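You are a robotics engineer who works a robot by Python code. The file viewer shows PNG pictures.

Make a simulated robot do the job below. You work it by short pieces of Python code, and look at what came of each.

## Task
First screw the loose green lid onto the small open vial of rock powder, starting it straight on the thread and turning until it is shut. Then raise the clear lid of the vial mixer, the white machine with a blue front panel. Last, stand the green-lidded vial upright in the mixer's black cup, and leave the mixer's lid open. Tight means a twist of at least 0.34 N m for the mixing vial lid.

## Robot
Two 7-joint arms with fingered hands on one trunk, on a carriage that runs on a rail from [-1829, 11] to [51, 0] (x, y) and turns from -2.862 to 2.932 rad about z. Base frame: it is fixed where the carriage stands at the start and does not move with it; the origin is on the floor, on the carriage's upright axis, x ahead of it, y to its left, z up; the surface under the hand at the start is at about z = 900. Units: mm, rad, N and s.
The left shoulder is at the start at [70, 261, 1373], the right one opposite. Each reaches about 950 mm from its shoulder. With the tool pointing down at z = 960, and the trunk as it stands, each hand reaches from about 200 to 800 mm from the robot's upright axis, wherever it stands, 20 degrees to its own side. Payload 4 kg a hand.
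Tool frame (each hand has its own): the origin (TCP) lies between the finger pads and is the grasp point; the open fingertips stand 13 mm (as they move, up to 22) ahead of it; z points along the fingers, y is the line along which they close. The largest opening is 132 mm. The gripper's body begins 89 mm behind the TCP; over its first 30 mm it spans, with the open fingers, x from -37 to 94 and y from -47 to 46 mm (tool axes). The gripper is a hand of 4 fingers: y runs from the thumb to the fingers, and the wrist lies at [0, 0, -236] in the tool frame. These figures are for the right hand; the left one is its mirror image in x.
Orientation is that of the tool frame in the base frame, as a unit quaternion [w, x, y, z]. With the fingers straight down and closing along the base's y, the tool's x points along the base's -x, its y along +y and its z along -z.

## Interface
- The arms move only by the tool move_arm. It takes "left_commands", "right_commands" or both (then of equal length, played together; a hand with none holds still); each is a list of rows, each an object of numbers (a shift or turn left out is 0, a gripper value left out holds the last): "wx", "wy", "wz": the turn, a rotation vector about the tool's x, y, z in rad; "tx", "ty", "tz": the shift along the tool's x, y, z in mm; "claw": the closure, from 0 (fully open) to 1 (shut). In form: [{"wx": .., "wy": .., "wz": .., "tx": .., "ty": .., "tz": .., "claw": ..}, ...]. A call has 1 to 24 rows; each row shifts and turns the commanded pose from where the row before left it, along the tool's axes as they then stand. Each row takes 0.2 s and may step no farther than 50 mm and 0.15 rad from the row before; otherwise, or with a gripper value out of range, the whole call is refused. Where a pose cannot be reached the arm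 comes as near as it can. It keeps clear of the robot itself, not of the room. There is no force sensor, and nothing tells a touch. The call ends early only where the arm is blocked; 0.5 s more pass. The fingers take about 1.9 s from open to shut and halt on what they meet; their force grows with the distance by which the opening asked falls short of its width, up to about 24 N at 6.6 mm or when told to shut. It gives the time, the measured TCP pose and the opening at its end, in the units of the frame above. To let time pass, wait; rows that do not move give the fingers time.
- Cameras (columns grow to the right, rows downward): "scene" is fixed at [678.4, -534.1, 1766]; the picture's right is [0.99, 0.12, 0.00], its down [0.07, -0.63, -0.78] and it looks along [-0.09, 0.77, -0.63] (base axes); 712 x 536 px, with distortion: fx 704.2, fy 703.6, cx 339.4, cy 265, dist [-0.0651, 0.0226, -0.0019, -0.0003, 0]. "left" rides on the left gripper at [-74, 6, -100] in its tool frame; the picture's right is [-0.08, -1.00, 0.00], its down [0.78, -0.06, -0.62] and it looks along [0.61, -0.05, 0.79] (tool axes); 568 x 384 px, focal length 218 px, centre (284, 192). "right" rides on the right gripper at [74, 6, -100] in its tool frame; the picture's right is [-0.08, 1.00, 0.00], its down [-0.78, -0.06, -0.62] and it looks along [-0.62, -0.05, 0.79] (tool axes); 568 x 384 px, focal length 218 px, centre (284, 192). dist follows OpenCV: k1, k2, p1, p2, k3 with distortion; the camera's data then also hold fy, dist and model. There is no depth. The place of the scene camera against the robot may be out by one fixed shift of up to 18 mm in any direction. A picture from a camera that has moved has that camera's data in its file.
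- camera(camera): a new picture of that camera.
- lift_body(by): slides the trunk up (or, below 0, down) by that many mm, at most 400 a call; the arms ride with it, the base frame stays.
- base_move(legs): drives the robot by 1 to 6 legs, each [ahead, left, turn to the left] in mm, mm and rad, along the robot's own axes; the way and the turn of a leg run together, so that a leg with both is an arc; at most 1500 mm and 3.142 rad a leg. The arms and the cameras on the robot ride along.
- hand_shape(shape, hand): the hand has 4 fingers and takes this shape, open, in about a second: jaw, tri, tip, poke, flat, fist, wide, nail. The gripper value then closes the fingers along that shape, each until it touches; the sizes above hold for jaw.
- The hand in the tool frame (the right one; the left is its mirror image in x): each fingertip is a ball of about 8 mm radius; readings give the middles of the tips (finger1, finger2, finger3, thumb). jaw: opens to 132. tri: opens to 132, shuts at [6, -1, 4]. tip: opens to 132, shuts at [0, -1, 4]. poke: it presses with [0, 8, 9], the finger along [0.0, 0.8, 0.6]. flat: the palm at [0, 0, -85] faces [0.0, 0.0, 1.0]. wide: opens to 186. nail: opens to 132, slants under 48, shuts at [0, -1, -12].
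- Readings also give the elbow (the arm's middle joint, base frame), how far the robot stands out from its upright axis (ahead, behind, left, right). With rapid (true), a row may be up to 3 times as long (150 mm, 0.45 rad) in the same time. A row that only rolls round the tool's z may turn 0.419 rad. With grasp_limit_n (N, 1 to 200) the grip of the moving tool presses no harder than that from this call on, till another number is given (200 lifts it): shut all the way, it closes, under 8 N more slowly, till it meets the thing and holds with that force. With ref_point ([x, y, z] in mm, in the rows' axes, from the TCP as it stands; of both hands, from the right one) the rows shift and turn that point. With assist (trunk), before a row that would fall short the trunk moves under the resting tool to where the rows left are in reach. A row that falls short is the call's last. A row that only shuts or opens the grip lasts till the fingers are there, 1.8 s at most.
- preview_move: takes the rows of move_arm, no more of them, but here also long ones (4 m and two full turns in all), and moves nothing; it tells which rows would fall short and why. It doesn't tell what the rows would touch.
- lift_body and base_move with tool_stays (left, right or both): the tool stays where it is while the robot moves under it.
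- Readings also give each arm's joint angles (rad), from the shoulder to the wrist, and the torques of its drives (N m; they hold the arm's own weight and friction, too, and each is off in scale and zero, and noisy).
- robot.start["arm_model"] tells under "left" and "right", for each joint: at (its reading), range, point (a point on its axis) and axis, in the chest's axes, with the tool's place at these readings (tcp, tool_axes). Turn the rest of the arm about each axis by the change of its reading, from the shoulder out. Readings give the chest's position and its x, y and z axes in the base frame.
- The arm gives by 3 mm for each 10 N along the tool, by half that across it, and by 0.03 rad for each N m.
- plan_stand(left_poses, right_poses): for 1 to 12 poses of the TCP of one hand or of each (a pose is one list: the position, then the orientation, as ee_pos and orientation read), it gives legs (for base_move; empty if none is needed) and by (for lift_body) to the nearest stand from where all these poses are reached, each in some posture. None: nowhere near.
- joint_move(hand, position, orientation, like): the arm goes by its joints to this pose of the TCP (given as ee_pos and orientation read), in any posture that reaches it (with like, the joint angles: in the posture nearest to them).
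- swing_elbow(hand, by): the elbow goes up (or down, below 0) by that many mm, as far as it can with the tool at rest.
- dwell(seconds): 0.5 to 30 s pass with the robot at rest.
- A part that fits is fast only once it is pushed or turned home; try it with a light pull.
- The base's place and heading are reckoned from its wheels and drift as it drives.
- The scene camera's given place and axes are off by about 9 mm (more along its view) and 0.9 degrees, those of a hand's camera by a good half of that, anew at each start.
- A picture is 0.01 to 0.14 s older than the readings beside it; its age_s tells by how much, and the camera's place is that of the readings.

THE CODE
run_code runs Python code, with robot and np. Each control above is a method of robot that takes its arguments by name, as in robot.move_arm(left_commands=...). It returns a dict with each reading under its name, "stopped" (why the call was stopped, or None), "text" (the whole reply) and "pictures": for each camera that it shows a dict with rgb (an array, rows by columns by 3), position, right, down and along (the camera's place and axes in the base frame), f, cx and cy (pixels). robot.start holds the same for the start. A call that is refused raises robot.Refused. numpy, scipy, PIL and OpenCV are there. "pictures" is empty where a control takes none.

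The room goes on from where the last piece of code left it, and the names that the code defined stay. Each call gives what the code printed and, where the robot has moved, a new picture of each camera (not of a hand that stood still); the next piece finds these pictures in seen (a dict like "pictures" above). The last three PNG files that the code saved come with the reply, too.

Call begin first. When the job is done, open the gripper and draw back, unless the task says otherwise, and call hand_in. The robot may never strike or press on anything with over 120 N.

Request:
begin()

```text
The code runs in /workdir/runs/start0.
time_s: 0.0
left_ee_pos: [407.0, 263.5, 1401.3]
left_orientation: [0.0, -0.001, 1.0, -0.001]
left_opening: 132.2
left_shape: jaw
left_fingertips: [[-22.7, 73.7, 5.2], [0.5, 74.9, 5.4], [23.0, 73.7, 4.7], [0.4, -76.3, 3.7]]
left_joint angles: [2.009, 0.913, -1.363, 1.845, -1.126, 2.011, -0.508]
left_joint torques: [14.43, -2.82, 8.04, -1.38, 0.67, 0.08, 0.06]
left_elbow: [295.6, 536.8, 1483.9]
right_ee_pos: [463.7, -141.6, 1495.8]
right_orientation: [-0.002, 0.0, 1.0, -0.001]
right_opening: 131.9
right_shape: jaw
right_fingertips: [[23.7, 74.3, 5.6], [0.1, 73.3, 5.4], [-23.2, 73.6, 4.9], [-0.8, -75.7, 3.3]]
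right_joint angles: [2.182, 0.52, -1.274, 1.733, 2.258, -2.011, -0.113]
right_joint torques: [18.32, -3.45, 6.91, -3.01, -0.94, -0.05, 0.02]
right_elbow: [339.3, -420.4, 1576.3]
trunk travel left (down, up): [-850.0, 90.0]
robot x, y, heading: [-2.0, -0.1, -0.001]
stands out: [516.0, 2040.0, 613.0, 495.0]
chest position: [0.3, -0.3, 1372.6]
chest axes: [[1.0, 0.0, 0.0], [0.0, 1.0, 0.0], [0.0, 0.0, 1.0]]
at 0 s; pictures: scene, right, left
```

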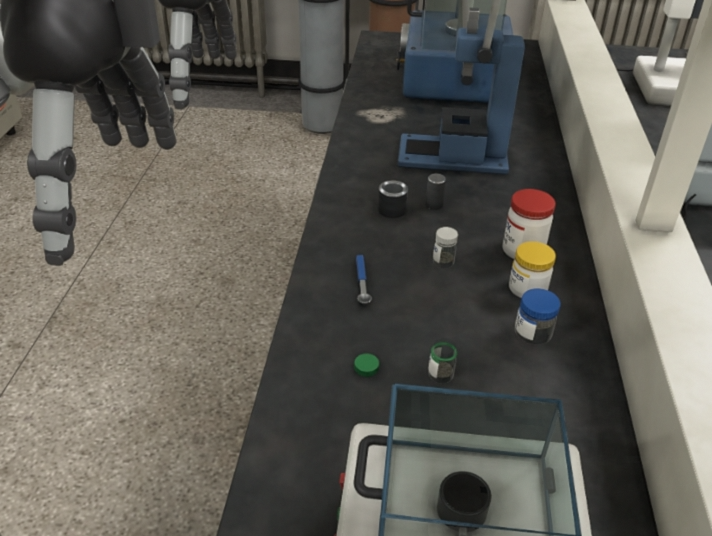

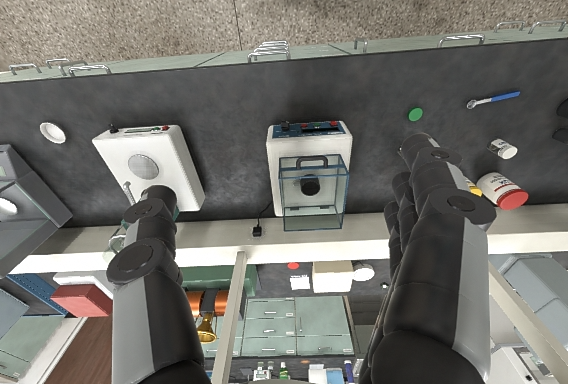

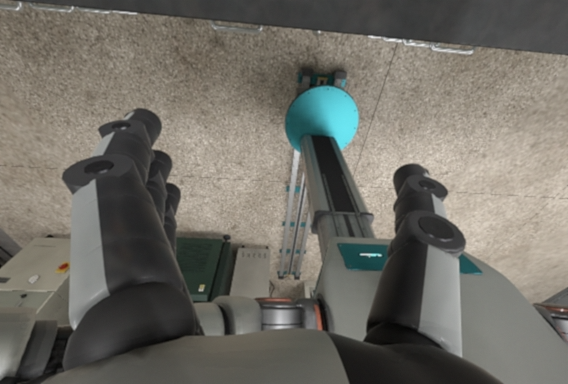

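```python
import json
s=robot.start
for k,v in s.items():
    if k not in('pictures','text'): print(k, v)
for c,p in s['pictures'].items():
    print(c,{k:(v if k!='rgb' else v.shape) for k,v in p.items()})
print([m for m in dir(robot) if not m.startswith('_')])
```

```text
stopped None
time_s 0.0
left_ee_pos [407.0, 263.5, 1401.3]
left_orientation [0.0, -0.001, 1.0, -0.001]
left_opening 132.2
left_shape jaw
left_fingertips [[-22.7, 73.7, 5.2], [0.5, 74.9, 5.4], [23.0, 73.7, 4.7], [0.4, -76.3, 3.7]]
left_joint angles [2.009, 0.913, -1.363, 1.845, -1.126, 2.011, -0.508]
left_joint torques [14.43, -2.82, 8.04, -1.38, 0.67, 0.08, 0.06]
left_elbow [295.6, 536.8, 1483.9]
right_ee_pos [463.7, -141.6, 1495.8]
right_orientation [-0.002, 0.0, 1.0, -0.001]
right_opening 131.9
right_shape jaw
right_fingertips [[23.7, 74.3, 5.6], [0.1, 73.3, 5.4], [-23.2, 73.6, 4.9], [-0.8, -75.7, 3.3]]
right_joint angles [2.182, 0.52, -1.274, 1.733, 2.258, -2.011, -0.113]
right_joint torques [18.32, -3.45, 6.91, -3.01, -0.94, -0.05, 0.02]
right_elbow [339.3, -420.4, 1576.3]
trunk travel left (down, up) [-850.0, 90.0]
robot x, y, heading [-2.0, -0.1, -0.001]
stands out [516.0, 2040.0, 613.0, 495.0]
chest position [0.3, -0.3, 1372.6]
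chest axes [[1.0, 0.0, 0.0], [0.0, 1.0, 0.0], [0.0, 0.0, 1.0]]
arm_model {'left': {'at': [2.00957, 0.91263, -1.36345, 1.84429, -1.12556, 2.00992, -0.50772], 'range': [[-1.15192, 2.96706], [-0.40143, 2.56563], [-2.56563, 2.56563], [0.03491, 2.51327], [-2.86234, 2.86234], [-2.00713, 2.00713], [-3.00197, 3.00197]], 'point': [[70.0, 187.9, 0.0], [70.0, 261.0, 0.0], [131.9, 349.4, 29.1], [295.5, 537.0, 113.0], [364.1, 472.3, 170.2], [406.6, 263.3, 265.9], [406.6, 263.2, 210.9]], 'axis': [[0.0, -1.0, 0.0], [-0.4248, 0.0, 0.9053], [-0.5537, -0.7911, -0.2598], [0.5631, -0.1259, -0.8167], [-0.4411, 0.7899, -0.4259], [0.8732, 0.4874, -0.0004], [0.0, 0.0009, 1.0]], 'slides': [False, False, False, False, False, False, False], 'tcp': [406.6, 263.1, 29.6], 'tool_axes': [[-1.0, -0.0014, 0.0], [-0.0014, 1.0, -0.0009], [0.0, -0.0009, -1.0]]}, 'right': {'at': [2.18184, 0.52046, -1.27339, 1.73398, 2.25933, -2.00992, -0.11292], 'range': [[-1.15192, 2.96706], [-0.40143, 2.56563], [-2.56563, 2.56563], [0.03491, 2.51327], [-2.86234, 2.86234], [-2.00713, 2.00713], [-3.00197, 3.00197]], 'point': [[70.0, -188.0, 0.0], [70.0, -261.1, 0.0], [149.4, -316.7, 55.6], [341.7, -420.4, 201.5], [375.7, -336.5, 264.4], [463.2, -141.8, 359.9], [463.1, -141.8, 304.9]], 'axis': [[0.0, -1.0, 0.0], [0.5737, 0.0, -0.8191], [0.7106, -0.4974, 0.4977], [-0.6679, -0.2542, 0.6995], [0.103, 0.8992, 0.4252], [0.9936, -0.1134, -0.0009], [-0.0009, 0.0001, -1.0]], 'slides': [False, False, False, False, False, False, False], 'tcp': [462.9, -141.8, 123.6], 'tool_axes': [[-1.0, 0.0007, 0.0009], [0.0007, 1.0, 0.0], [-0.0009, 0.0001, -1.0]]}}
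scene {'position': array([ 678.4, -534.1, 1766. ]), 'right': array([0.9933, 0.1153, 0.    ]), 'down': array([ 0.0728, -0.6269, -0.7757]), 'along': array([-0.0894,  0.7705, -0.6312]), 'f': 704.2, 'cx': 339.4, 'cy': 265.0, 'fy': 703.6, 'dist': array([-0.0651,  0.0226, -0.0019, -0.0003,  0.    ]), 'model': 'radial', 'age_s': 0.021, 'rgb': (536, 712, 3)}
right {'position': array([ 390.2, -136.9, 1596. ]), 'right': array([7.790e-02, 9.969e-01, 6.000e-04]), 'down': array([ 0.7844, -0.0617,  0.6173]), 'along': array([ 0.6154, -0.0476, -0.7868]), 'f': 218.5, 'cx': 284.0, 'cy': 192.0, 'age_s': 0.022, 'rgb': (384, 568, 3)}
left {'position': array([ 481.1,  271.2, 1503.3]), 'right': array([ 0.0777, -0.997 ,  0.0023]), 'down': array([-0.785 , -0.0598,  0.6166]), 'along': array([-0.6146, -0.0498, -0.7872]), 'f': 218.5, 'cx': 284.0, 'cy': 192.0, 'age_s': 0.049, 'rgb': (384, 568, 3)}
['Refused', 'start']
at 0 s; pictures: none, as the robot has not moved
```

```python
import cv2
from PIL import Image
from scipy.spatial.transform import Rotation as Rot
np.set_printoptions(precision=3,suppress=True,linewidth=150)
def Kof(p):
    return np.array([[p['f'],0,p['cx']],[0,p.get('fy',p['f']),p['cy']],[0,0,1.]])
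def axes(p):
    return np.array([p['right'],p['down'],p['along']]).T
def ray(p,u,v):
    d=np.array(p.get('dist',np.zeros(5)),float)
    x=cv2.undistortPoints(np.array([[[u,v]]],float),Kof(p),d)[0,0]
    r=axes(p)@np.array([x[0],x[1],1]); return np.array(p['position'],float),r/np.linalg.norm(r)
def onz(p,u,v,z):
    o,r=ray(p,u,v); return o+r*(z-o[2])/r[2]
def proj(p,X):
    X=np.atleast_2d(np.array(X,float)); c=(X-p['position'])@axes(p)
    d=np.array(p.get('dist',np.zeros(5)),float)
    return cv2.projectPoints(c,np.zeros(3),np.zeros(3),Kof(p),d)[0][:,0]
def tri(obs):
    A=np.zeros((3,3));b=np.zeros(3);rs=[]
    for p,u,v in obs:
        o,r=ray(p,u,v);M=np.eye(3)-np.outer(r,r);A+=M;b+=M@o;rs.append((o,M))
    X=np.linalg.solve(A,b); return X,[float(np.linalg.norm(M@(X-o))) for o,M in rs]
def crop(p,x0,y0,x1,y1,sc,name,grid=20,gain=1.0):
    im=p['rgb'][y0:y1,x0:x1]
    if gain!=1: im=(255*(im/255.)**(1/gain)).astype(np.uint8)
    im=cv2.resize(im,None,fx=sc,fy=sc,interpolation=cv2.INTER_CUBIC).copy()
    if grid:
        for x in range((x0//grid+1)*grid,x1,grid):
            X=int((x-x0+.5)*sc); cv2.line(im,(X,0),(X,8),(255,255,0),1); cv2.putText(im,str(x),(X-12,20),0,.4,(255,255,0),1)
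        for y in range((y0//grid+1)*grid,y1,grid):
            Y=int((y-y0+.5)*sc); cv2.line(im,(0,Y),(8,Y),(255,255,0),1); cv2.putText(im,str(y),(10,Y+4),0,.4,(255,255,0),1)
    Image.fromarray(im).save(name); return im
P0=robot.start['pictures']
crop(P0['scene'],320,320,620,536,3.5,'a.png',gain=1.3)
crop(P0['right'],250,80,450,250,5,'b.png',gain=1.3)
print(tri([(P0['scene'],367,363),(P0['right'],415.5,114.5)]))
print(tri([(P0['scene'],464,490),(P0['right'],310,188)]))
print(tri([(P0['scene'],364,298),(P0['right'],472,104)]))
```

```text
(array([635.458, 230.272, 947.826]), [3.1728129586684446, 3.1728129586681586])
(array([ 762.543,  -93.575, 1107.602]), [1.2136505200945888, 1.2136505200945666])
(array([616.935, 380.855, 949.93 ]), [3.0797947869231646, 3.0797947869232516])
at 0 s; pictures: a.png, b.png
```

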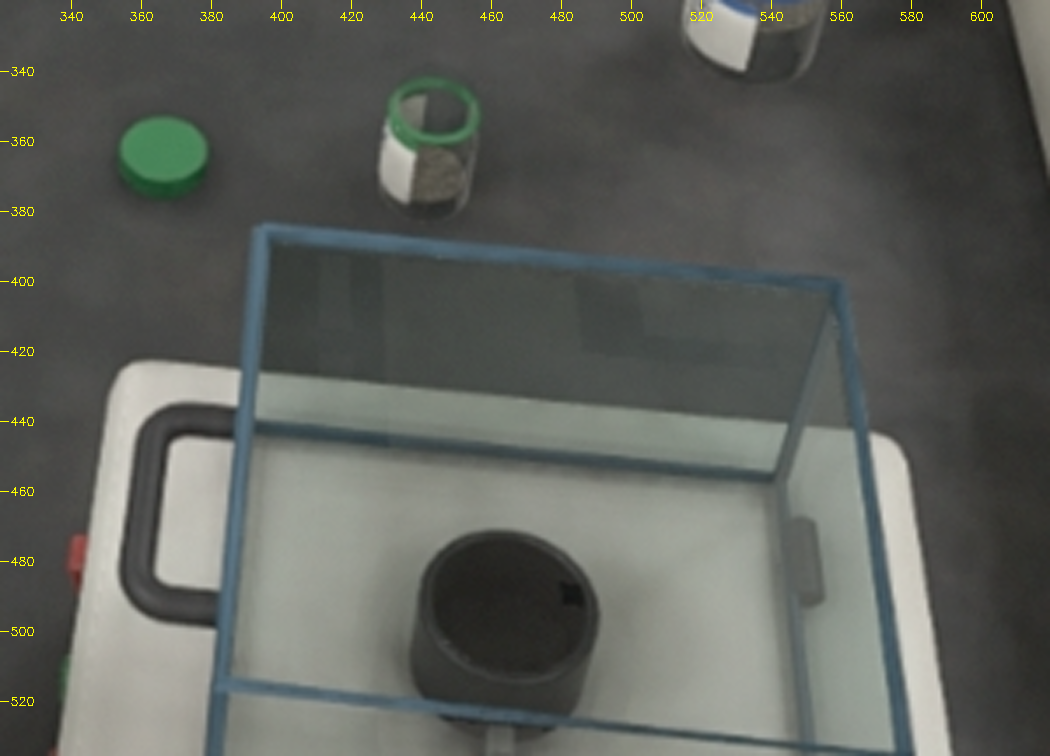

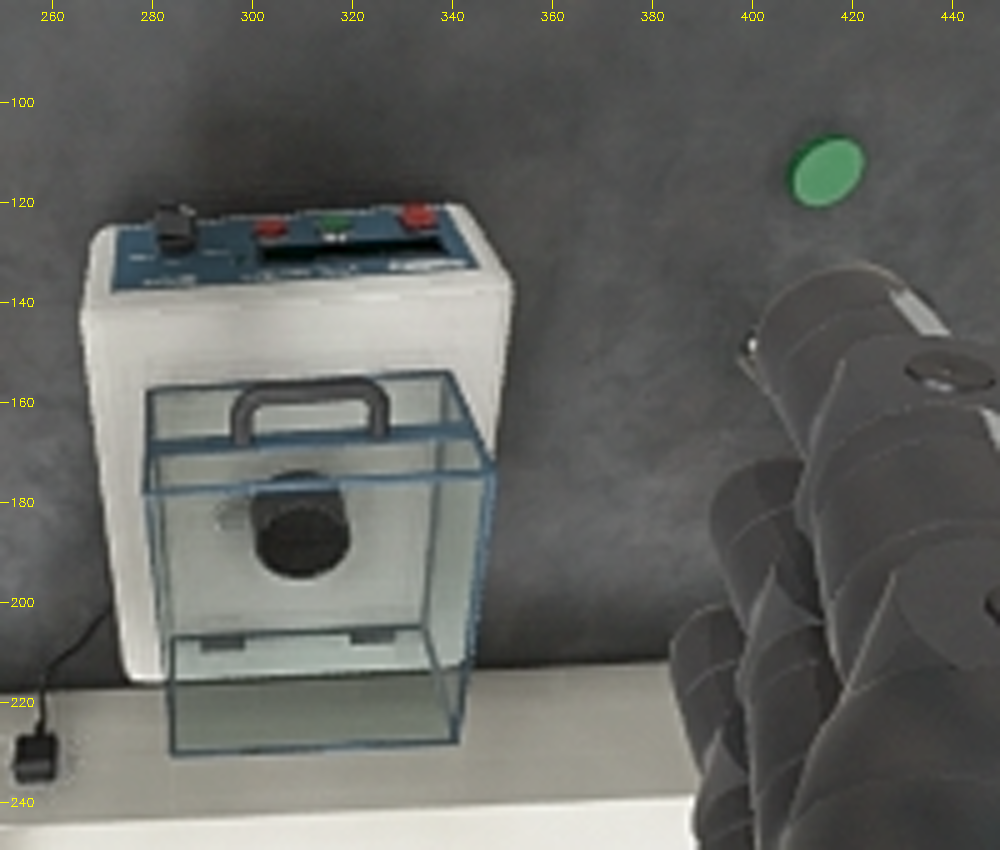

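```python
ST={'r':robot.start}
LOG=[]
def upd(r):
    ST['r']=r; return r
def q2R(q): return Rot.from_quat([q[1],q[2],q[3],q[0]]).as_matrix()
def R2q(R):
    q=Rot.from_matrix(R).as_quat(); return [float(q[3]),float(q[0]),float(q[1]),float(q[2])]
def pose(h):
    r=ST['r']; return np.array(r[h+'_ee_pos'],float),q2R(r[h+'_orientation'])
def Rz(a): return Rot.from_rotvec([0,0,np.radians(a)]).as_matrix()
def Ry(a): return Rot.from_rotvec([0,np.radians(a),0]).as_matrix()
def Rx(a): return Rot.from_rotvec([np.radians(a),0,0]).as_matrix()
DOWN=np.diag([-1.,1,-1])
def mkrows(p0,R0,p1,R1,step=40,rstep=0.13,n=None,claw=None):
    rv=Rot.from_matrix(R0.T@R1).as_rotvec(); d=np.array(p1,float)-p0
    if n is None: n=max(1,int(np.ceil(max(np.linalg.norm(d)/step,np.linalg.norm(rv)/rstep))))
    rows=[];R=R0.copy()
    for i in range(n):
        t=R.T@d/n; w=rv/n
        row=dict(tx=float(t[0]),ty=float(t[1]),tz=float(t[2]),wx=float(w[0]),wy=float(w[1]),wz=float(w[2]))
        if claw is not None: row['claw']=claw
        rows.append(row); R=R@Rot.from_rotvec(w).as_matrix()
    return rows
def show(h=None):
    r=ST['r']
    for hh in ([h] if h else ['left','right']):
        p,R=pose(hh)
        print(hh,'pos',p,'z',R[:,2],'y',R[:,1],'open',r[hh+'_opening'],'\n   q',r[hh+'_joint angles'],'tau',r[hh+'_joint torques'],'elb',r[hh+'_elbow'])
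    print('t',r['time_s'],'stopped',r['stopped'],'chest',r['chest position'],'base',r['robot x, y, heading'])
def run(h,rows,**kw):
    for i in range(0,len(rows),24):
        r=upd(robot.move_arm(**{h+'_commands':rows[i:i+24]},**kw))
        if r['stopped']: print('STOPPED',r['stopped']); break
    return r
def goto(h,p1,R1=None,step=40,rstep=0.13,claw=None,n=None,**kw):
    p0,R0=pose(h)
    if R1 is None: R1=R0
    r=run(h,mkrows(p0,R0,p1,R1,step,rstep,n,claw),**kw)
    p,R=pose(h)
    print('goto',h,'err',p-np.array(p1),'rot err deg',np.degrees(Rot.from_matrix(R@R1.T).as_rotvec()))
    return r
def prev(h,wps):
    p0,R0=pose(h); rows=[]
    for p1,R1 in wps:
        rows+=mkrows(p0,R0,p1,R1,n=1); p0,R0=np.array(p1,float),R1
    r=robot.preview_move(**{h+'_commands':rows}); print(r['text']); return r
def cam(c):
    r=robot.camera(camera=c); return r['pictures'][c]
AM=robot.start['arm_model']
def fk(h,q,chest=None,full=False):
    m=AM[h]; R=np.eye(3); t=np.zeros(3); pts=[];axs=[]
    for i in range(7):
        a=np.array(m['axis'][i]);a/=np.linalg.norm(a); pt=np.array(m['point'][i])
        pts.append(R@pt+t);axs.append(R@a)
        Ri=Rot.from_rotvec(a*(q[i]-m['at'][i])).as_matrix()
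        t=t+R@(pt-Ri@pt); R=R@Ri
    p=R@np.array(m['tcp'])+t; Rt=R@np.array(m['tool_axes']).T
    c=np.array(ST['r']['chest position'] if chest is None else chest)
    if full: return p+c,Rt,np.array(pts)+c,np.array(axs)
    return p+c,Rt
from scipy.optimize import least_squares
def ik(h,p,R,q0,chest=None,w=0.5):
    rg=np.array(AM[h]['range']); q0=np.clip(q0,rg[:,0]+1e-3,rg[:,1]-1e-3)
    def f(q):
        pp,RR=fk(h,q,chest); return np.r_[pp-p,300*Rot.from_matrix(RR@R.T).as_rotvec(),w*(q-q0)]
    s=least_squares(f,q0,bounds=(rg[:,0],rg[:,1])); return s.x,np.linalg.norm(s.fun[:6])
print(fk('left',robot.start['left_joint angles']))
print(onz(P0['scene'],443,372,930),onz(P0['scene'],367,363,940))
prev('right',[([520,-60,1350],DOWN)])
prev('left',[([620,260,1250],DOWN)])
```

```text
(array([ 406.718,  263.112, 1402.002]), array([[-1.   , -0.001, -0.   ],
       [-0.001,  1.   ,  0.   ],
       [ 0.   ,  0.   , -1.   ]]))
[754.661 237.377 930.   ] [633.467 233.859 940.   ]
every row is in reach
right fingertips at the last pose, as now bent (base frame): [[497.0, 14.0, 1346.0], [520.0, 14.0, 1346.0], [543.0, 14.0, 1346.0], [520.0, -135.0, 1347.0]]
every row is in reach
left fingertips at the last pose, as now bent (base frame): [[643.0, 334.0, 1246.0], [620.0, 334.0, 1246.0], [597.0, 334.0, 1246.0], [620.0, 184.0, 1247.0]]
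at 0 s; pictures: scene
```

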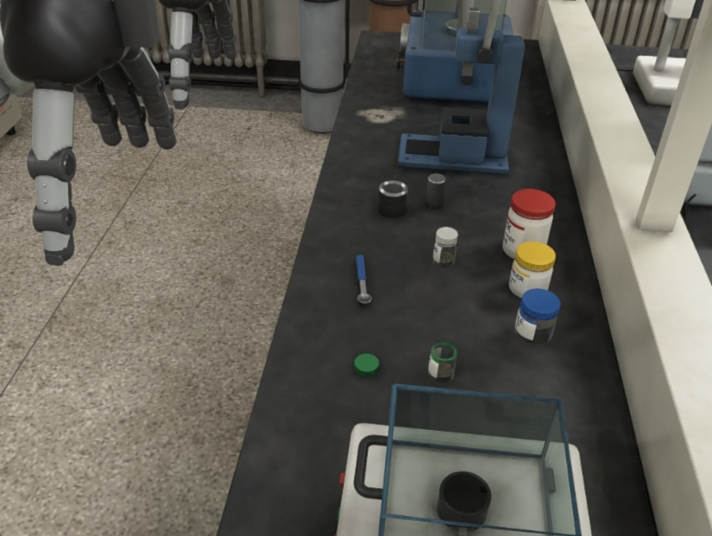

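```python
PICS={}
r=goto('right',[540,-90,1330],DOWN); PICS['r1']=cam('right')
r=goto('left',[680,260,1200],DOWN); PICS['l1']=cam('left')
show()
```

```text
goto right err [-0.5 -1.4  1.1] rot err deg [-0.115  0.115 -0.115]
goto left err [ 1.4  0.9 -0.1] rot err deg [0.115 0.229 0.229]
left pos [ 681.4  260.9 1199.9] z [-0.004  0.002 -1.   ] y [-0.004  1.     0.002] open 132.2 
   q [1.747, 0.56, -1.742, 1.014, -1.401, 1.59, -1.126] tau [23.76, -0.21, 9.06, 0.48, 0.72, 0.0, 0.06] elb [396.9, 431.6, 1428.1]
right pos [ 540.6  -91.7 1328.4] z [ 0.002 -0.    -1.   ] y [0.002 1.    0.   ] open 131.9 
   q [2.051, 0.447, -1.616, 1.808, 2.025, -1.627, -0.204] tau [20.89, -1.35, 9.05, -3.36, -0.83, 0.11, 0.04] elb [383.4, -395.1, 1535.2]
t 4.0 stopped None chest [0.7, 0.5, 1375.0] base [-1.9, -0.1, -0.001]
at 4 s; pictures: scene, right, left
```

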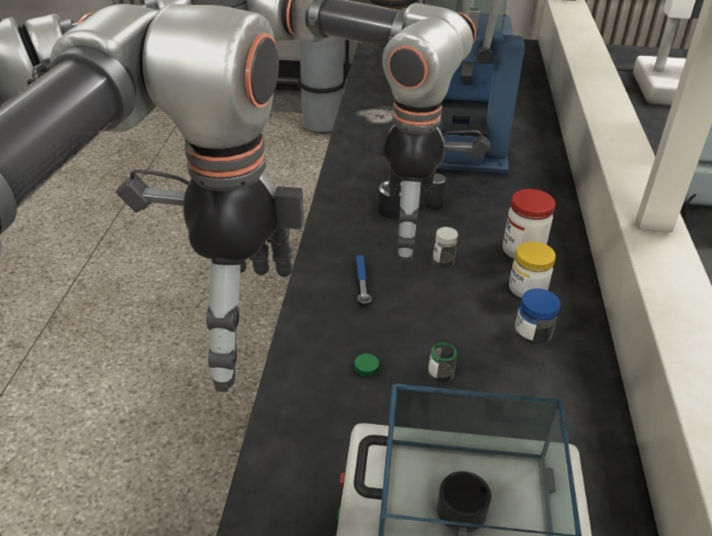

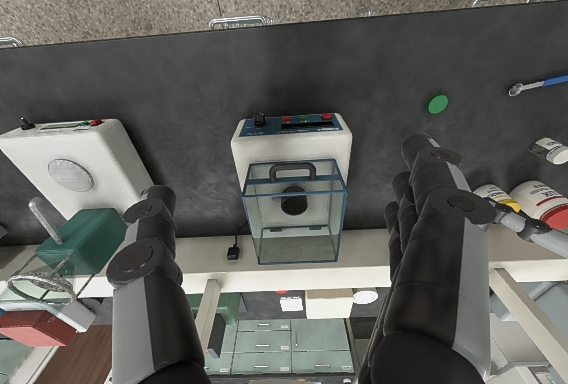

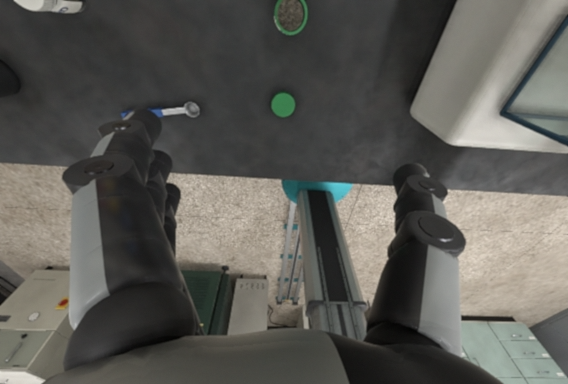

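```python
def greens(p,minarea=20):
    im=p['rgb'].astype(int); m=((im[...,1]-im[...,0]>25)&(im[...,1]-im[...,2]>15)).astype(np.uint8)
    n,l,st,c=cv2.connectedComponentsWithStats(m)
    return [(np.round(c[i],1).tolist(),st[i].tolist()) for i in range(1,n) if st[i,4]>=minarea]
print(greens(PICS['l1']));print(greens(PICS['r1']));print(greens(P0['right']))
print(tri([(PICS['l1'],283.5,104.5),(PICS['r1'],438,103.5),(P0['right'],415,114)]))
r=goto('left',[760,200,1160],DOWN); PICS['l2']=cam('left')
r=goto('left',[760,330,1160],DOWN); PICS['l3']=cam('left')
print(greens(PICS['l2']));print(greens(PICS['l3']))
Image.fromarray(PICS['l2']['rgb']).save('a.png')
show('left')
```

```text
[([292.2, 18.6], [274, 0, 34, 36, 308]), ([282.7, 104.1], [271, 91, 25, 27, 510])]
[([436.0, 104.9], [426, 96, 21, 19, 316]), ([302.6, 118.8], [299, 117, 8, 4, 22]), ([225.4, 311.8], [221, 310, 9, 5, 32]), ([232.4, 320.7], [230, 317, 6, 8, 25])]
[([414.8, 113.6], [408, 107, 15, 14, 166]), ([282.9, 376.9], [280, 375, 7, 4, 22])]
(array([645.12 , 255.917, 912.137]), [4.685386013664539, 1.908764341015796, 6.225851754572903])
goto left err [-0.7 -4.1  0. ] rot err deg [-0.115 -0.115 -0.344]
goto left err [-1.4  1.9  1.5] rot err deg [-0.229 -0.344  0.   ]
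[([236.8, 86.3], [222, 70, 31, 34, 271]), ([245.0, 153.8], [233, 143, 24, 23, 418])]
[([339.4, 94.6], [324, 79, 31, 32, 258]), ([318.0, 158.4], [307, 148, 23, 22, 389])]
left pos [ 758.6  331.9 1161.5] z [ 0.006 -0.004 -1.   ] y [ 0.     1.    -0.004] open 132.2 
   q [1.637, 0.377, -1.738, 0.391, -1.412, 1.566, -1.562] tau [26.3, 0.1, 5.09, 0.59, 0.68, 0.01, 0.09] elb [427.5, 365.5, 1392.9]
t 6.5 stopped None chest [-0.8, 0.3, 1374.7] base [-2.0, -0.1, -0.001]
at 6 s; pictures: scene, left, a.png
```

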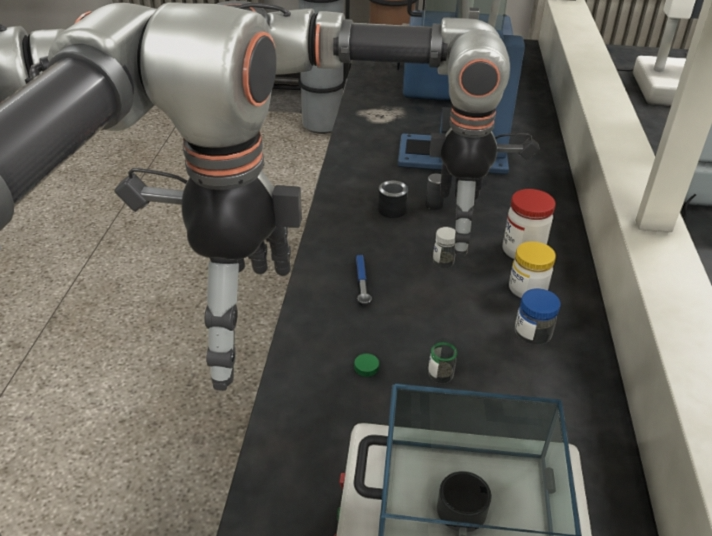

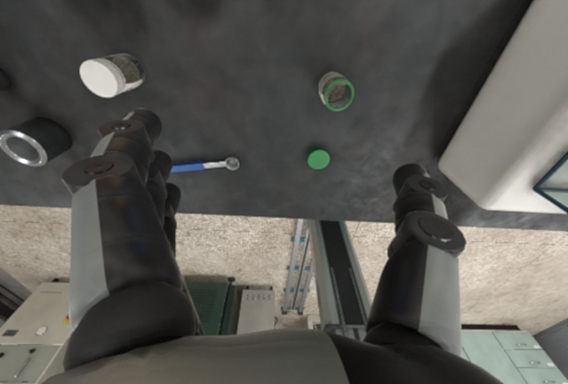

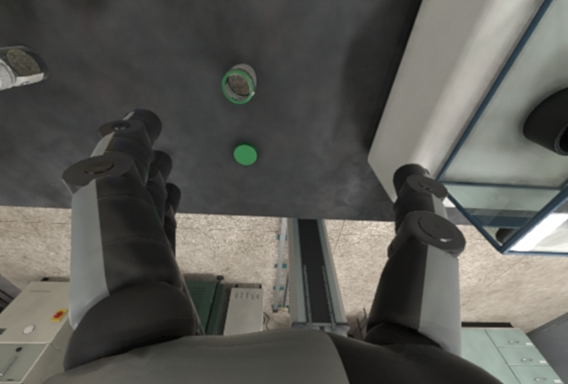

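```python
print('lid',tri([(PICS['l1'],282.7,104.1),(PICS['l2'],245.0,153.8),(PICS['l3'],318,158.4)]))
print('rim',tri([(PICS['l1'],291,17),(PICS['l2'],237.5,86.5),(PICS['l3'],339,94.5)]))
a=crop(PICS['l2'],200,50,280,180,7,'a.png',gain=1.3,grid=10)
b=crop(PICS['l3'],290,55,370,185,7,'b.png',gain=1.3,grid=10)
c=crop(PICS['l1'],250,0,330,130,7,'c.png',gain=1.3,grid=10)
Image.fromarray(np.hstack([a,b,c])).save('c.png')
import os
os.remove('a.png');os.remove('b.png')
```

```text
lid (array([639.502, 259.803, 905.067]), [1.2801900089534148, 1.1006070113684023, 0.5603991719539549])
rim (array([760.52 , 258.357, 945.884]), [1.2370574225658861, 0.654342522818078, 0.9556352419143068])
at 6 s; pictures: c.png
```

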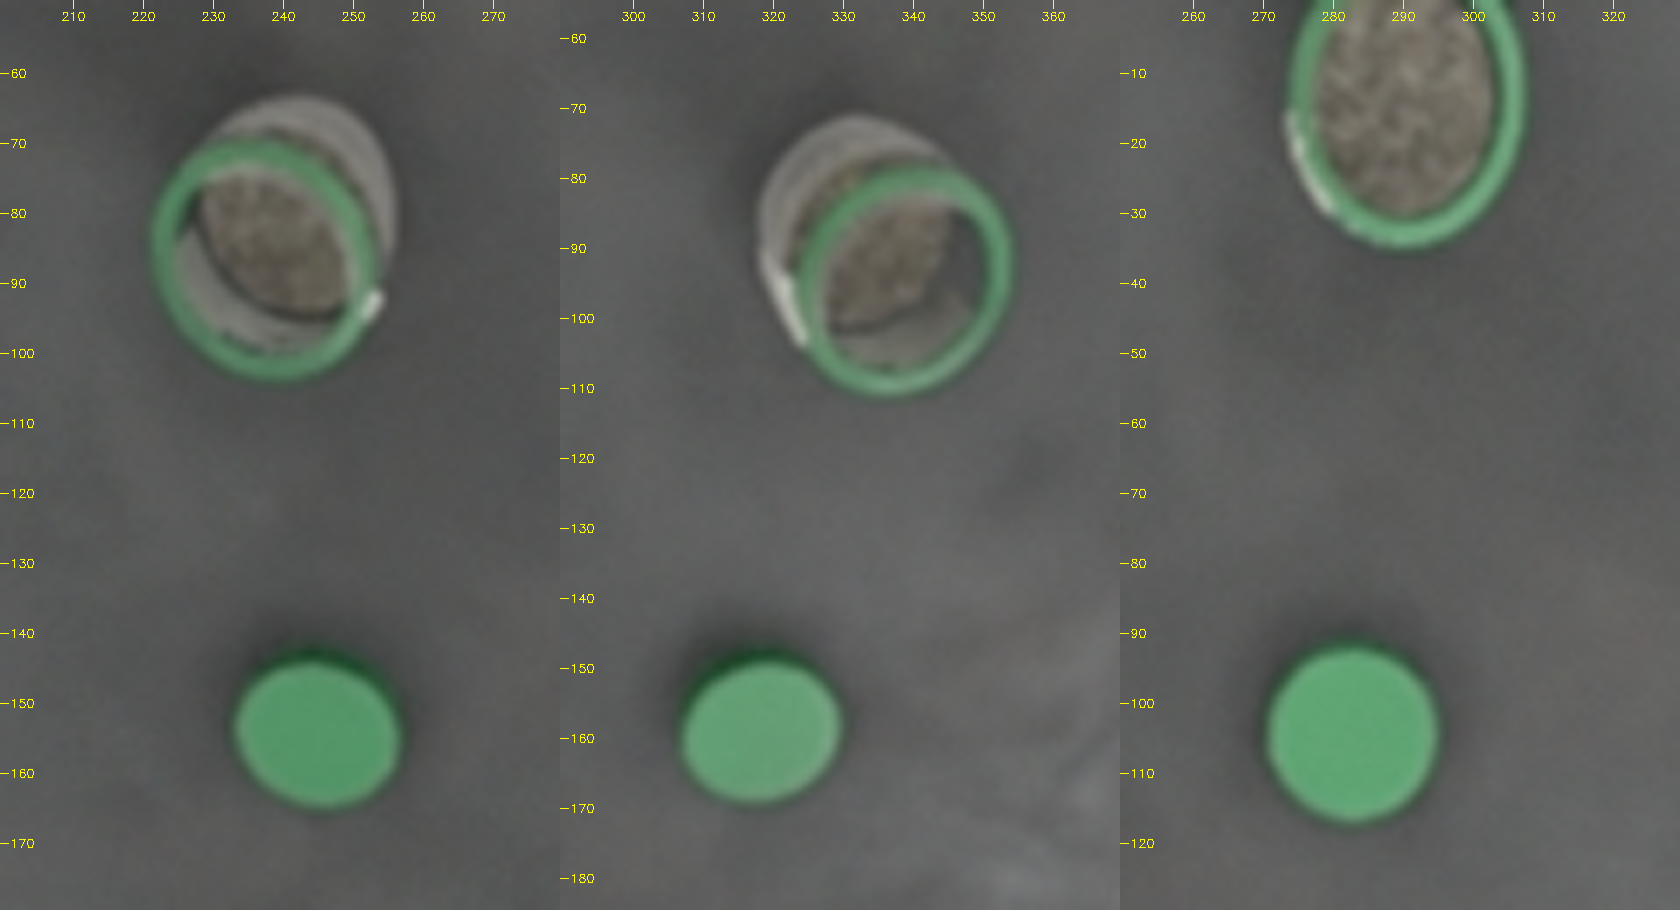

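```python
print('edge',onz(PICS['l3'],250,212,897),onz(PICS['l3'],380,219,897),onz(PICS['l1'],250,177,897),onz(PICS['l1'],380,184,897))
print('mixer corner',onz(PICS['l3'],440,167,897),onz(PICS['l1'],411,112,897),onz(PICS['l2'],368,160,897))
print('spoon',onz(PICS['l1'],192,109,902))
def HOLD(yaw,tilt,roll=0,h='right'):
    R=np.array([[0,0,1.],[0,-1,0],[1,0,0]]) if h=='right' else np.array([[0,0,1.],[0,1,0],[-1,0,0]])
    return Rz(yaw)@Ry(tilt)@R@Rz(roll)
rng=np.random.default_rng(0)
for cz in (1373,1250,1180):
    ch=[48,0,cz]
    print('chest',cz)
    for yaw in (0,20):
        q,e=ik('right',np.array([565,230,920.]),HOLD(yaw,12),np.array(ST['r']['right_joint angles']),ch)
        print(' hold',yaw,q,round(e,1),fk('right',q,ch,True)[2][3])
    for p in ([565,230,950],[760,258,950]):
        q,e=ik('left',np.array(p,float),DOWN,np.array(robot.start['left_joint angles']),ch)
        print(' twist',p,q,round(e,1),fk('left',q,ch,True)[2][3])
```

```text
edge [485.927 388.878 897.   ] [486.349  84.597 897.   ] [475.423 321.354 897.   ] [479.529  25.39  897.   ]
mixer corner [633.998  16.654 897.   ] [642.747  26.172 897.   ] [637.552  27.198 897.   ]
spoon [618.194 421.502 902.   ]
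chest 1373
 hold 0 [ 0.387 -0.401 -1.293  1.062  2.049  1.301 -0.036] 0.0 [ 251.08   -87.799 1069.593]
 hold 20 [ 0.252 -0.191 -1.111  1.388  2.094  0.835 -0.334] 0.0 [ 221.184 -162.791 1027.329]
 twist [565, 230, 950] [ 1.313  0.763 -1.72   1.617 -1.781  1.257 -0.669] 0.0 [ 398.05   495.968 1294.537]
 twist [760, 258, 950] [ 1.329  0.385 -1.685  0.638 -1.541  1.268 -1.309] 0.0 [ 463.769  371.919 1283.92 ]
chest 1250
 hold 0 [ 0.25  -0.401 -1.091  1.484  1.985  1.272 -0.48 ] 0.0 [214.265 -89.943 931.821]
 hold 20 [ 0.433 -0.136 -1.194  1.699  2.414  1.129 -0.562] 0.0 [ 281.684 -181.591  923.373]
 twist [565, 230, 950] [ 1.495  0.819 -1.641  1.738 -1.644  1.455 -0.646] 0.0 [ 394.248  511.878 1226.728]
 twist [760, 258, 950] [ 1.508  0.47  -1.658  0.821 -1.533  1.448 -1.22 ] 0.0 [ 463.409  402.037 1225.601]
chest 1180
 hold 0 [ 0.369 -0.401 -1.131  1.615  2.112  1.43  -0.604] 0.0 [250.26  -89.429 875.31 ]
 hold 20 [ 0.587 -0.143 -1.223  1.812  2.559  1.313 -0.61 ] 0.0 [ 328.833 -178.751  882.397]
 twist [565, 230, 950] [ 1.597  0.827 -1.59   1.754 -1.553  1.568 -0.645] 0.0 [ 393.139  514.076 1186.75 ]
 twist [760, 258, 950] [ 1.607  0.481 -1.641  0.843 -1.511  1.553 -1.211] 0.0 [ 462.612  405.662 1190.474]
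at 6 s; pictures: none, as the robot has not moved
```

```python
r=goto('right',[450,-130,1400],DOWN)
r=goto('left',[620,280,1280],DOWN)
r=upd(robot.base_move(legs=[[45,0,0]])); print(r['stopped'])
r=upd(robot.lift_body(by=-100)); print(r['text'])
```

```text
goto right err [ 1.4  0.6 -0.3] rot err deg [ 0.    -0.229 -0.115]
goto left err [ 2.8 -0.9  0.5] rot err deg [ 0.     0.    -0.115]
None
time_s: 12.9
left_ee_pos: [668.2, 279.6, 1180.8]
left_orientation: [0.0, 0.0, 1.0, -0.001]
left_opening: 132.2
left_shape: jaw
left_fingertips: [[-22.7, 73.7, 5.2], [0.5, 74.9, 5.4], [23.0, 73.7, 4.7], [0.4, -76.3, 3.7]]
left_joint angles: [1.883, 0.703, -1.712, 1.253, -1.363, 1.707, -1.023]
left_joint torques: [20.57, -1.09, 9.22, 0.19, 0.69, -0.03, 0.07]
left_elbow: [407.9, 477.0, 1364.8]
right_ee_pos: [495.4, -130.2, 1300.6]
right_orientation: [0.0, 0.0, 1.0, 0.0]
right_opening: 131.9
right_shape: jaw
right_fingertips: [[23.7, 74.3, 5.6], [0.1, 73.3, 5.4], [-23.2, 73.6, 4.9], [-0.8, -75.7, 3.3]]
right_joint angles: [2.218, 0.597, -1.524, 2.009, 2.234, -1.7, -0.099]
right_joint torques: [17.09, -2.33, 7.21, -3.61, -1.09, 0.07, 0.09]
right_elbow: [374.6, -444.4, 1475.3]
trunk travel left (down, up): [-751.0, 189.0]
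robot x, y, heading: [44.1, 1.9, 0.001]
stands out: [722.0, 2085.0, 552.0, 510.0]
chest position: [46.4, 0.5, 1276.2]
chest axes: [[1.0, 0.0001, 0.0001], [-0.0001, 1.0, 0.0], [-0.0001, 0.0, 1.0]]
at 13 s; pictures: scene, right, left
```

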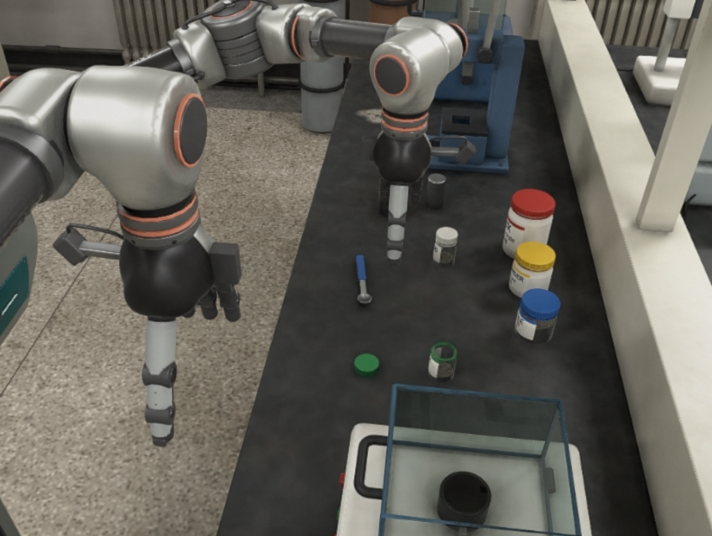

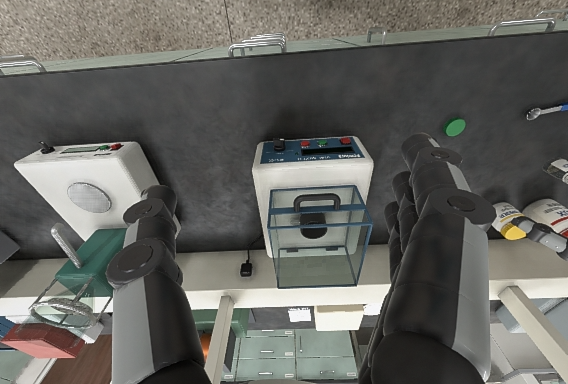

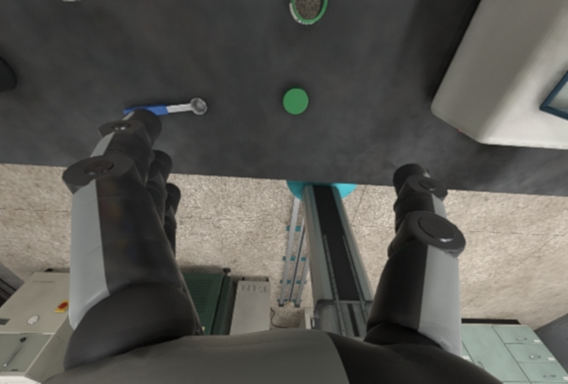

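```python
VL=[]
def snap(h,lst=None):
    r=upd(robot.camera(camera=h)) if False else robot.camera(camera=h)
    p=r['pictures'][h]
    if h!='scene':
        p['tcp'],p['R']=pose(h); p['h']=h
    if lst is not None: lst.append(p)
    return p
for (x,y,z,yaw) in [(700,260,1050,0),(700,260,1050,-45),(700,260,1050,-90),(700,250,1050,45),(700,260,1050,90),(690,260,1050,135),(660,260,1050,180)]:
    R1=Rz(yaw)@DOWN
    goto('left',[x,y,z],R1); p=snap('left',VL); print(yaw,ST['r']['left_joint angles'],greens(p))
r=robot.camera(camera='left'); print(r.keys())
im=np.vstack([np.hstack([v['rgb'] for v in VL[0:3]]),np.hstack([v['rgb'] for v in VL[3:6]])]); Image.fromarray(im).save('a.png')
```

```text
goto left err [-2.2  0.5 -0.9] rot err deg [-0.115  0.     0.   ]
0 [1.674, 0.635, -1.742, 1.185, -1.452, 1.504, -1.033] [([295.5, 37.5], [268, 5, 56, 67, 921]), ([282.5, 155.1], [266, 139, 34, 33, 853])]
goto left err [ 0.8 -0.4 -0.6] rot err deg [ 0.15   0.062 -0.028]
-45 [1.656, 0.632, -1.707, 1.171, -1.475, 1.524, -1.824] [([240.5, 57.6], [215, 28, 53, 62, 866]), ([322.0, 142.7], [305, 126, 36, 34, 971])]
goto left err [-0.7  0.   0.2] rot err deg [ 0.243 -0.081  0.162]
-90 [1.674, 0.635, -1.721, 1.182, -1.464, 1.522, -2.602] [([345.5, 101.5], [326, 81, 40, 42, 1284]), ([221.4, 103.6], [198, 82, 47, 47, 620])]
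goto left err [ 0.3 -0.3  1.4] rot err deg [-0.194  0.168  0.178]
45 [1.714, 0.611, -1.794, 1.176, -1.405, 1.489, -0.237] [([333.0, 63.3], [307, 35, 51, 59, 740]), ([236.8, 135.1], [219, 118, 36, 35, 995])]
goto left err [-0.4  1.4 -1.4] rot err deg [ 0.243  0.081 -0.081]
90 [1.721, 0.628, -1.81, 1.18, -1.403, 1.484, 0.529] [([220.9, 101.8], [201, 81, 40, 42, 1300]), ([341.7, 124.0], [322, 104, 44, 44, 545])]
goto left err [-0.2 -2.1 -0.4] rot err deg [-0.044 -0.106 -0.028]
135 [1.745, 0.648, -1.843, 1.234, -1.384, 1.459, 1.34] [([241.7, 56.1], [220, 31, 44, 51, 1783]), ([320.3, 160.8], [302, 145, 40, 36, 449])]
goto left err [-0.1  0.6  1.1] rot err deg [0.    0.115 0.   ]
180 [1.803, 0.702, -1.906, 1.365, -1.356, 1.435, 2.19] [([279.9, 73.1], [259, 50, 42, 47, 1567]), ([272.3, 191.3], [256, 179, 34, 30, 344])]
dict_keys(['stopped', 'text', 'taken', 'pictures'])
at 27 s; pictures: scene, left, a.png
```

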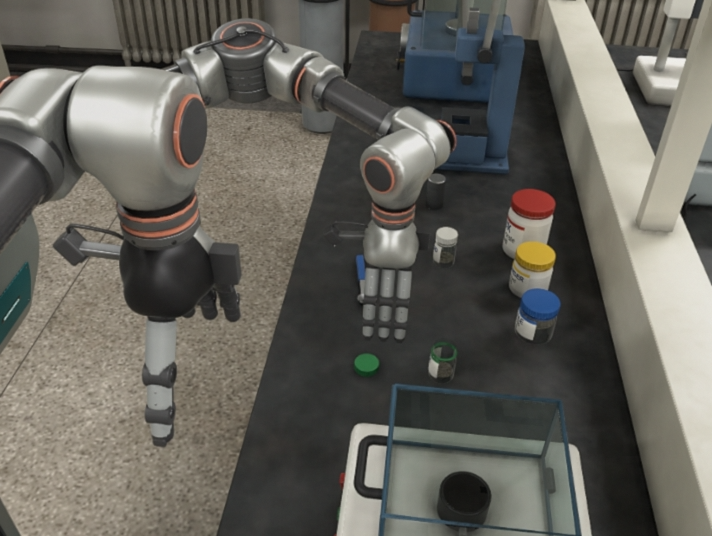

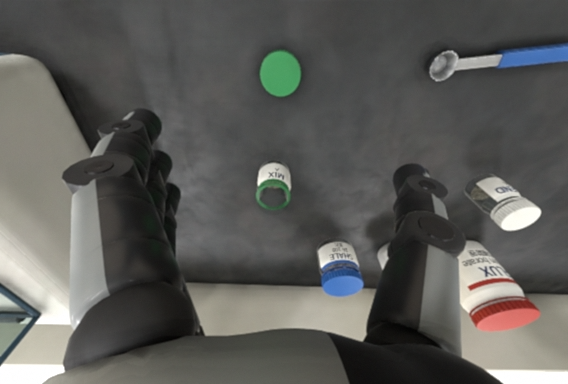

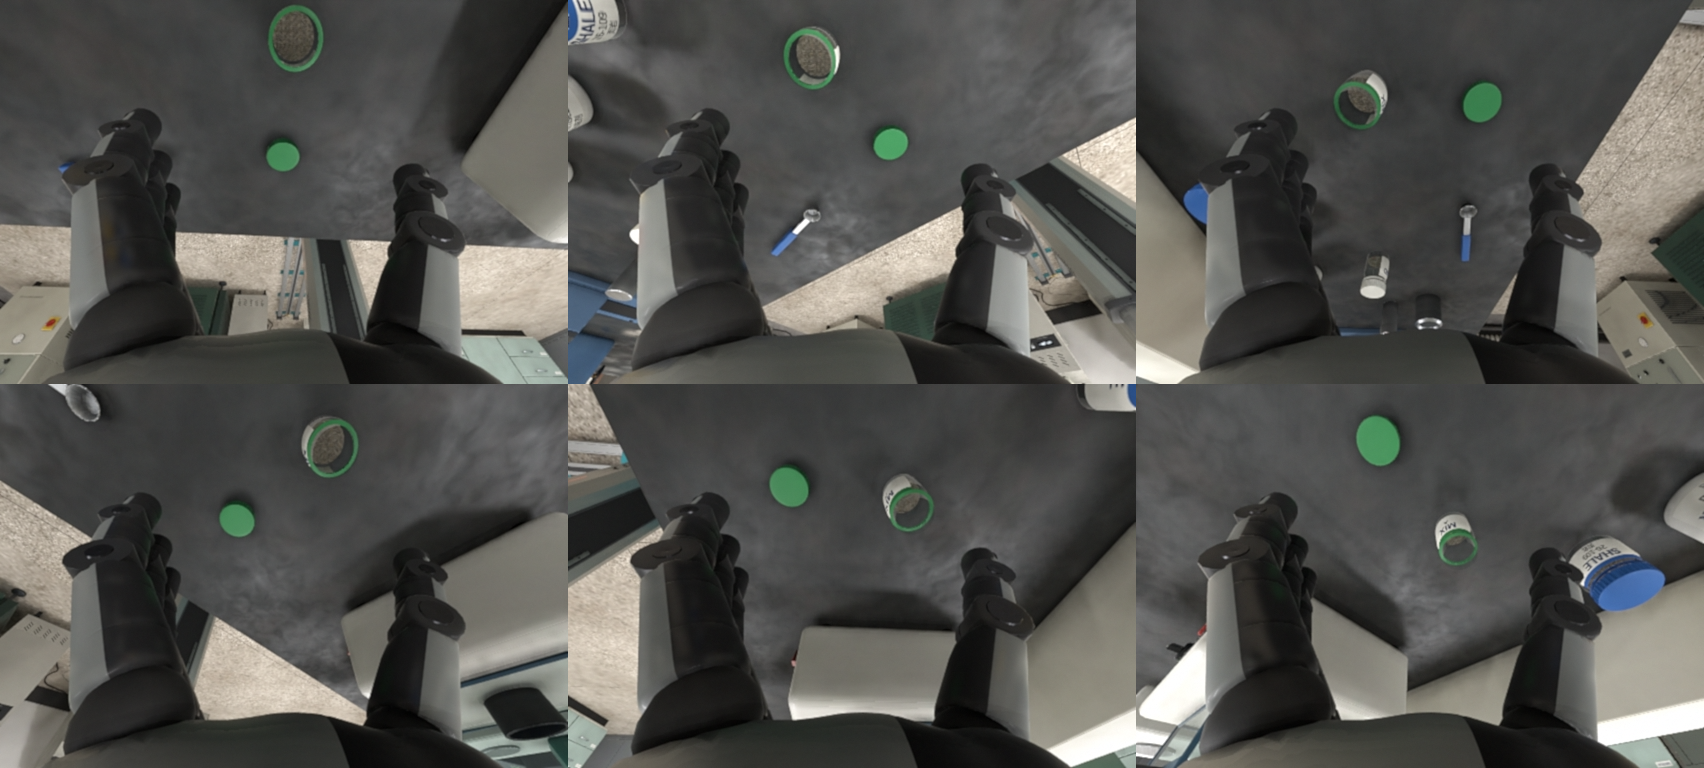

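```python
for (x,y,z,R1) in [(640,260,970,Rz(180)@DOWN),(560,260,960,Rz(180)@DOWN),(580,260,970,Ry(-20)@Rz(180)@DOWN),(680,260,1000,Ry(-20)@Rz(180)@DOWN),(740,260,1010,Rz(180)@DOWN),(700,260,1040,Rx(-15)@Rz(180)@DOWN)]:
    goto('left',[x,y,z],R1); p=snap('left',VL); print(ST['r']['left_joint angles'],greens(p))
im=np.vstack([np.hstack([v['rgb'] for v in VL[7:10]]),np.hstack([v['rgb'] for v in VL[10:13]])]); Image.fromarray(im).save('a.png')
```

```text
goto left err [0.3 0.  0.1] rot err deg [0.    0.344 0.   ]
[1.677, 0.723, -1.939, 1.429, -1.442, 1.293, 2.244] [([279.0, 121.3], [252, 93, 55, 57, 2468]), ([270.6, 259.7], [249, 246, 44, 34, 624])]
goto left err [-0.3  1.5 -0.8] rot err deg [ 0.115 -0.229  0.   ]
[1.731, 0.846, -2.002, 1.751, -1.522, 1.246, 2.442] [([273.8, 206.5], [253, 187, 43, 39, 1315]), ([267.5, 306.5], [250, 297, 36, 24, 410])]
goto left err [ 0.2 -1.1 -0.3] rot err deg [-0.358  0.077  0.053]
[1.768, 0.92, -1.991, 1.963, -1.887, 1.112, 2.71] [([279.0, 152.3], [257, 133, 45, 39, 1397]), ([272.0, 238.7], [257, 232, 31, 17, 249])]
goto left err [ 1.2 -0.1 -0.4] rot err deg [ 0.338 -0.036  0.06 ]
[1.751, 0.791, -1.93, 1.609, -1.726, 1.103, 2.447] [([286.5, 19.6], [252, 0, 70, 47, 2627]), ([274.1, 172.9], [255, 163, 42, 30, 370]), ([207.3, 318.0], [205, 315, 6, 8, 40])]
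goto left err [-0.2 -0.4  1.2] rot err deg [-0.229  0.115 -0.344]
[1.66, 0.522, -1.869, 0.956, -1.354, 1.41, 1.972] [([278.4, 147.2], [254, 125, 50, 50, 740])]
goto left err [-1.2  0.7  0.3] rot err deg [ 0.182 -0.553  0.188]
[1.684, 0.737, -1.819, 1.192, -1.19, 1.332, 1.965] [([322.7, 28.0], [298, 0, 50, 59, 2367]), ([296.2, 171.6], [277, 157, 38, 36, 451]), ([60.0, 319.7], [49, 313, 22, 17, 69])]
at 33 s; pictures: scene, left, a.png
```

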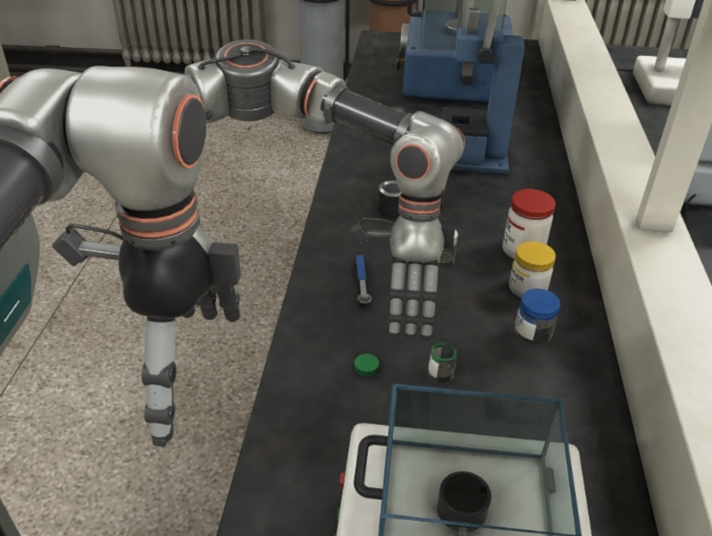

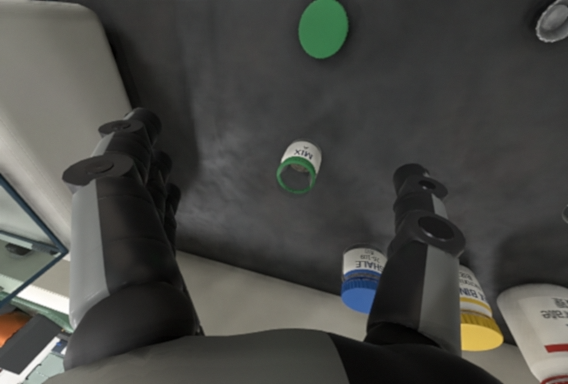

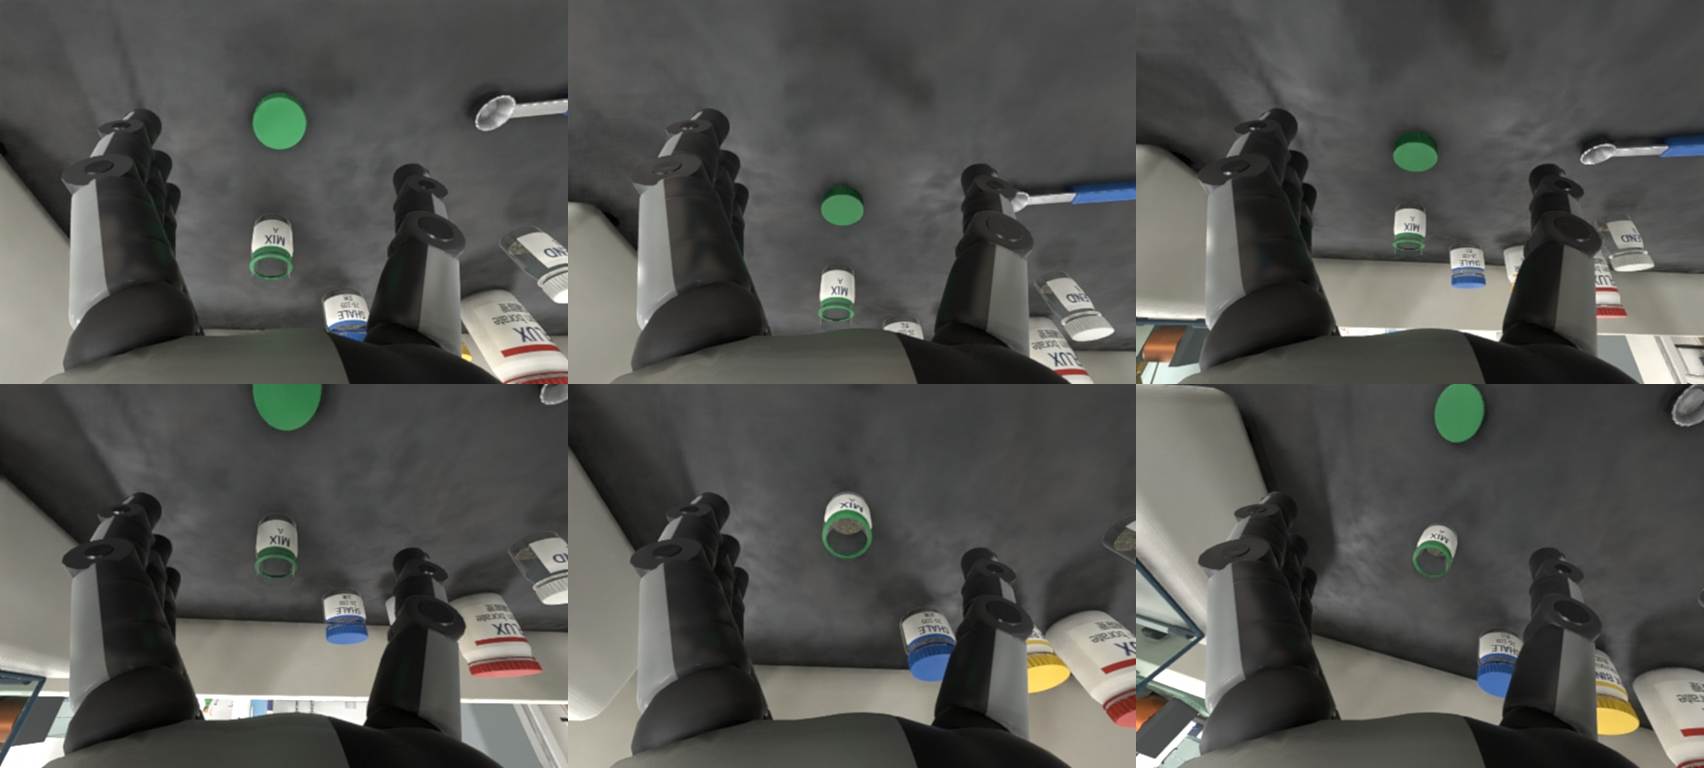

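```python
a=crop(VL[7],235,80,315,290,6,'a.png',gain=1.3,grid=10)
b=crop(VL[9],240,120,320,270,6,'a.png',gain=1.3,grid=10)
c=crop(VL[10],240,110,320,210,6,'a.png',gain=1.3,grid=10)
d=crop(VL[8],235,175,315,335,6,'a.png',gain=1.3,grid=10)
def hcat(ims,name):
    H=max(i.shape[0] for i in ims)
    Image.fromarray(np.hstack([np.pad(i,((0,H-i.shape[0]),(0,0),(0,0))) for i in ims])).save(name)
hcat([a,b,c,d],'a.png')
```

```text
at 33 s; pictures: a.png
```

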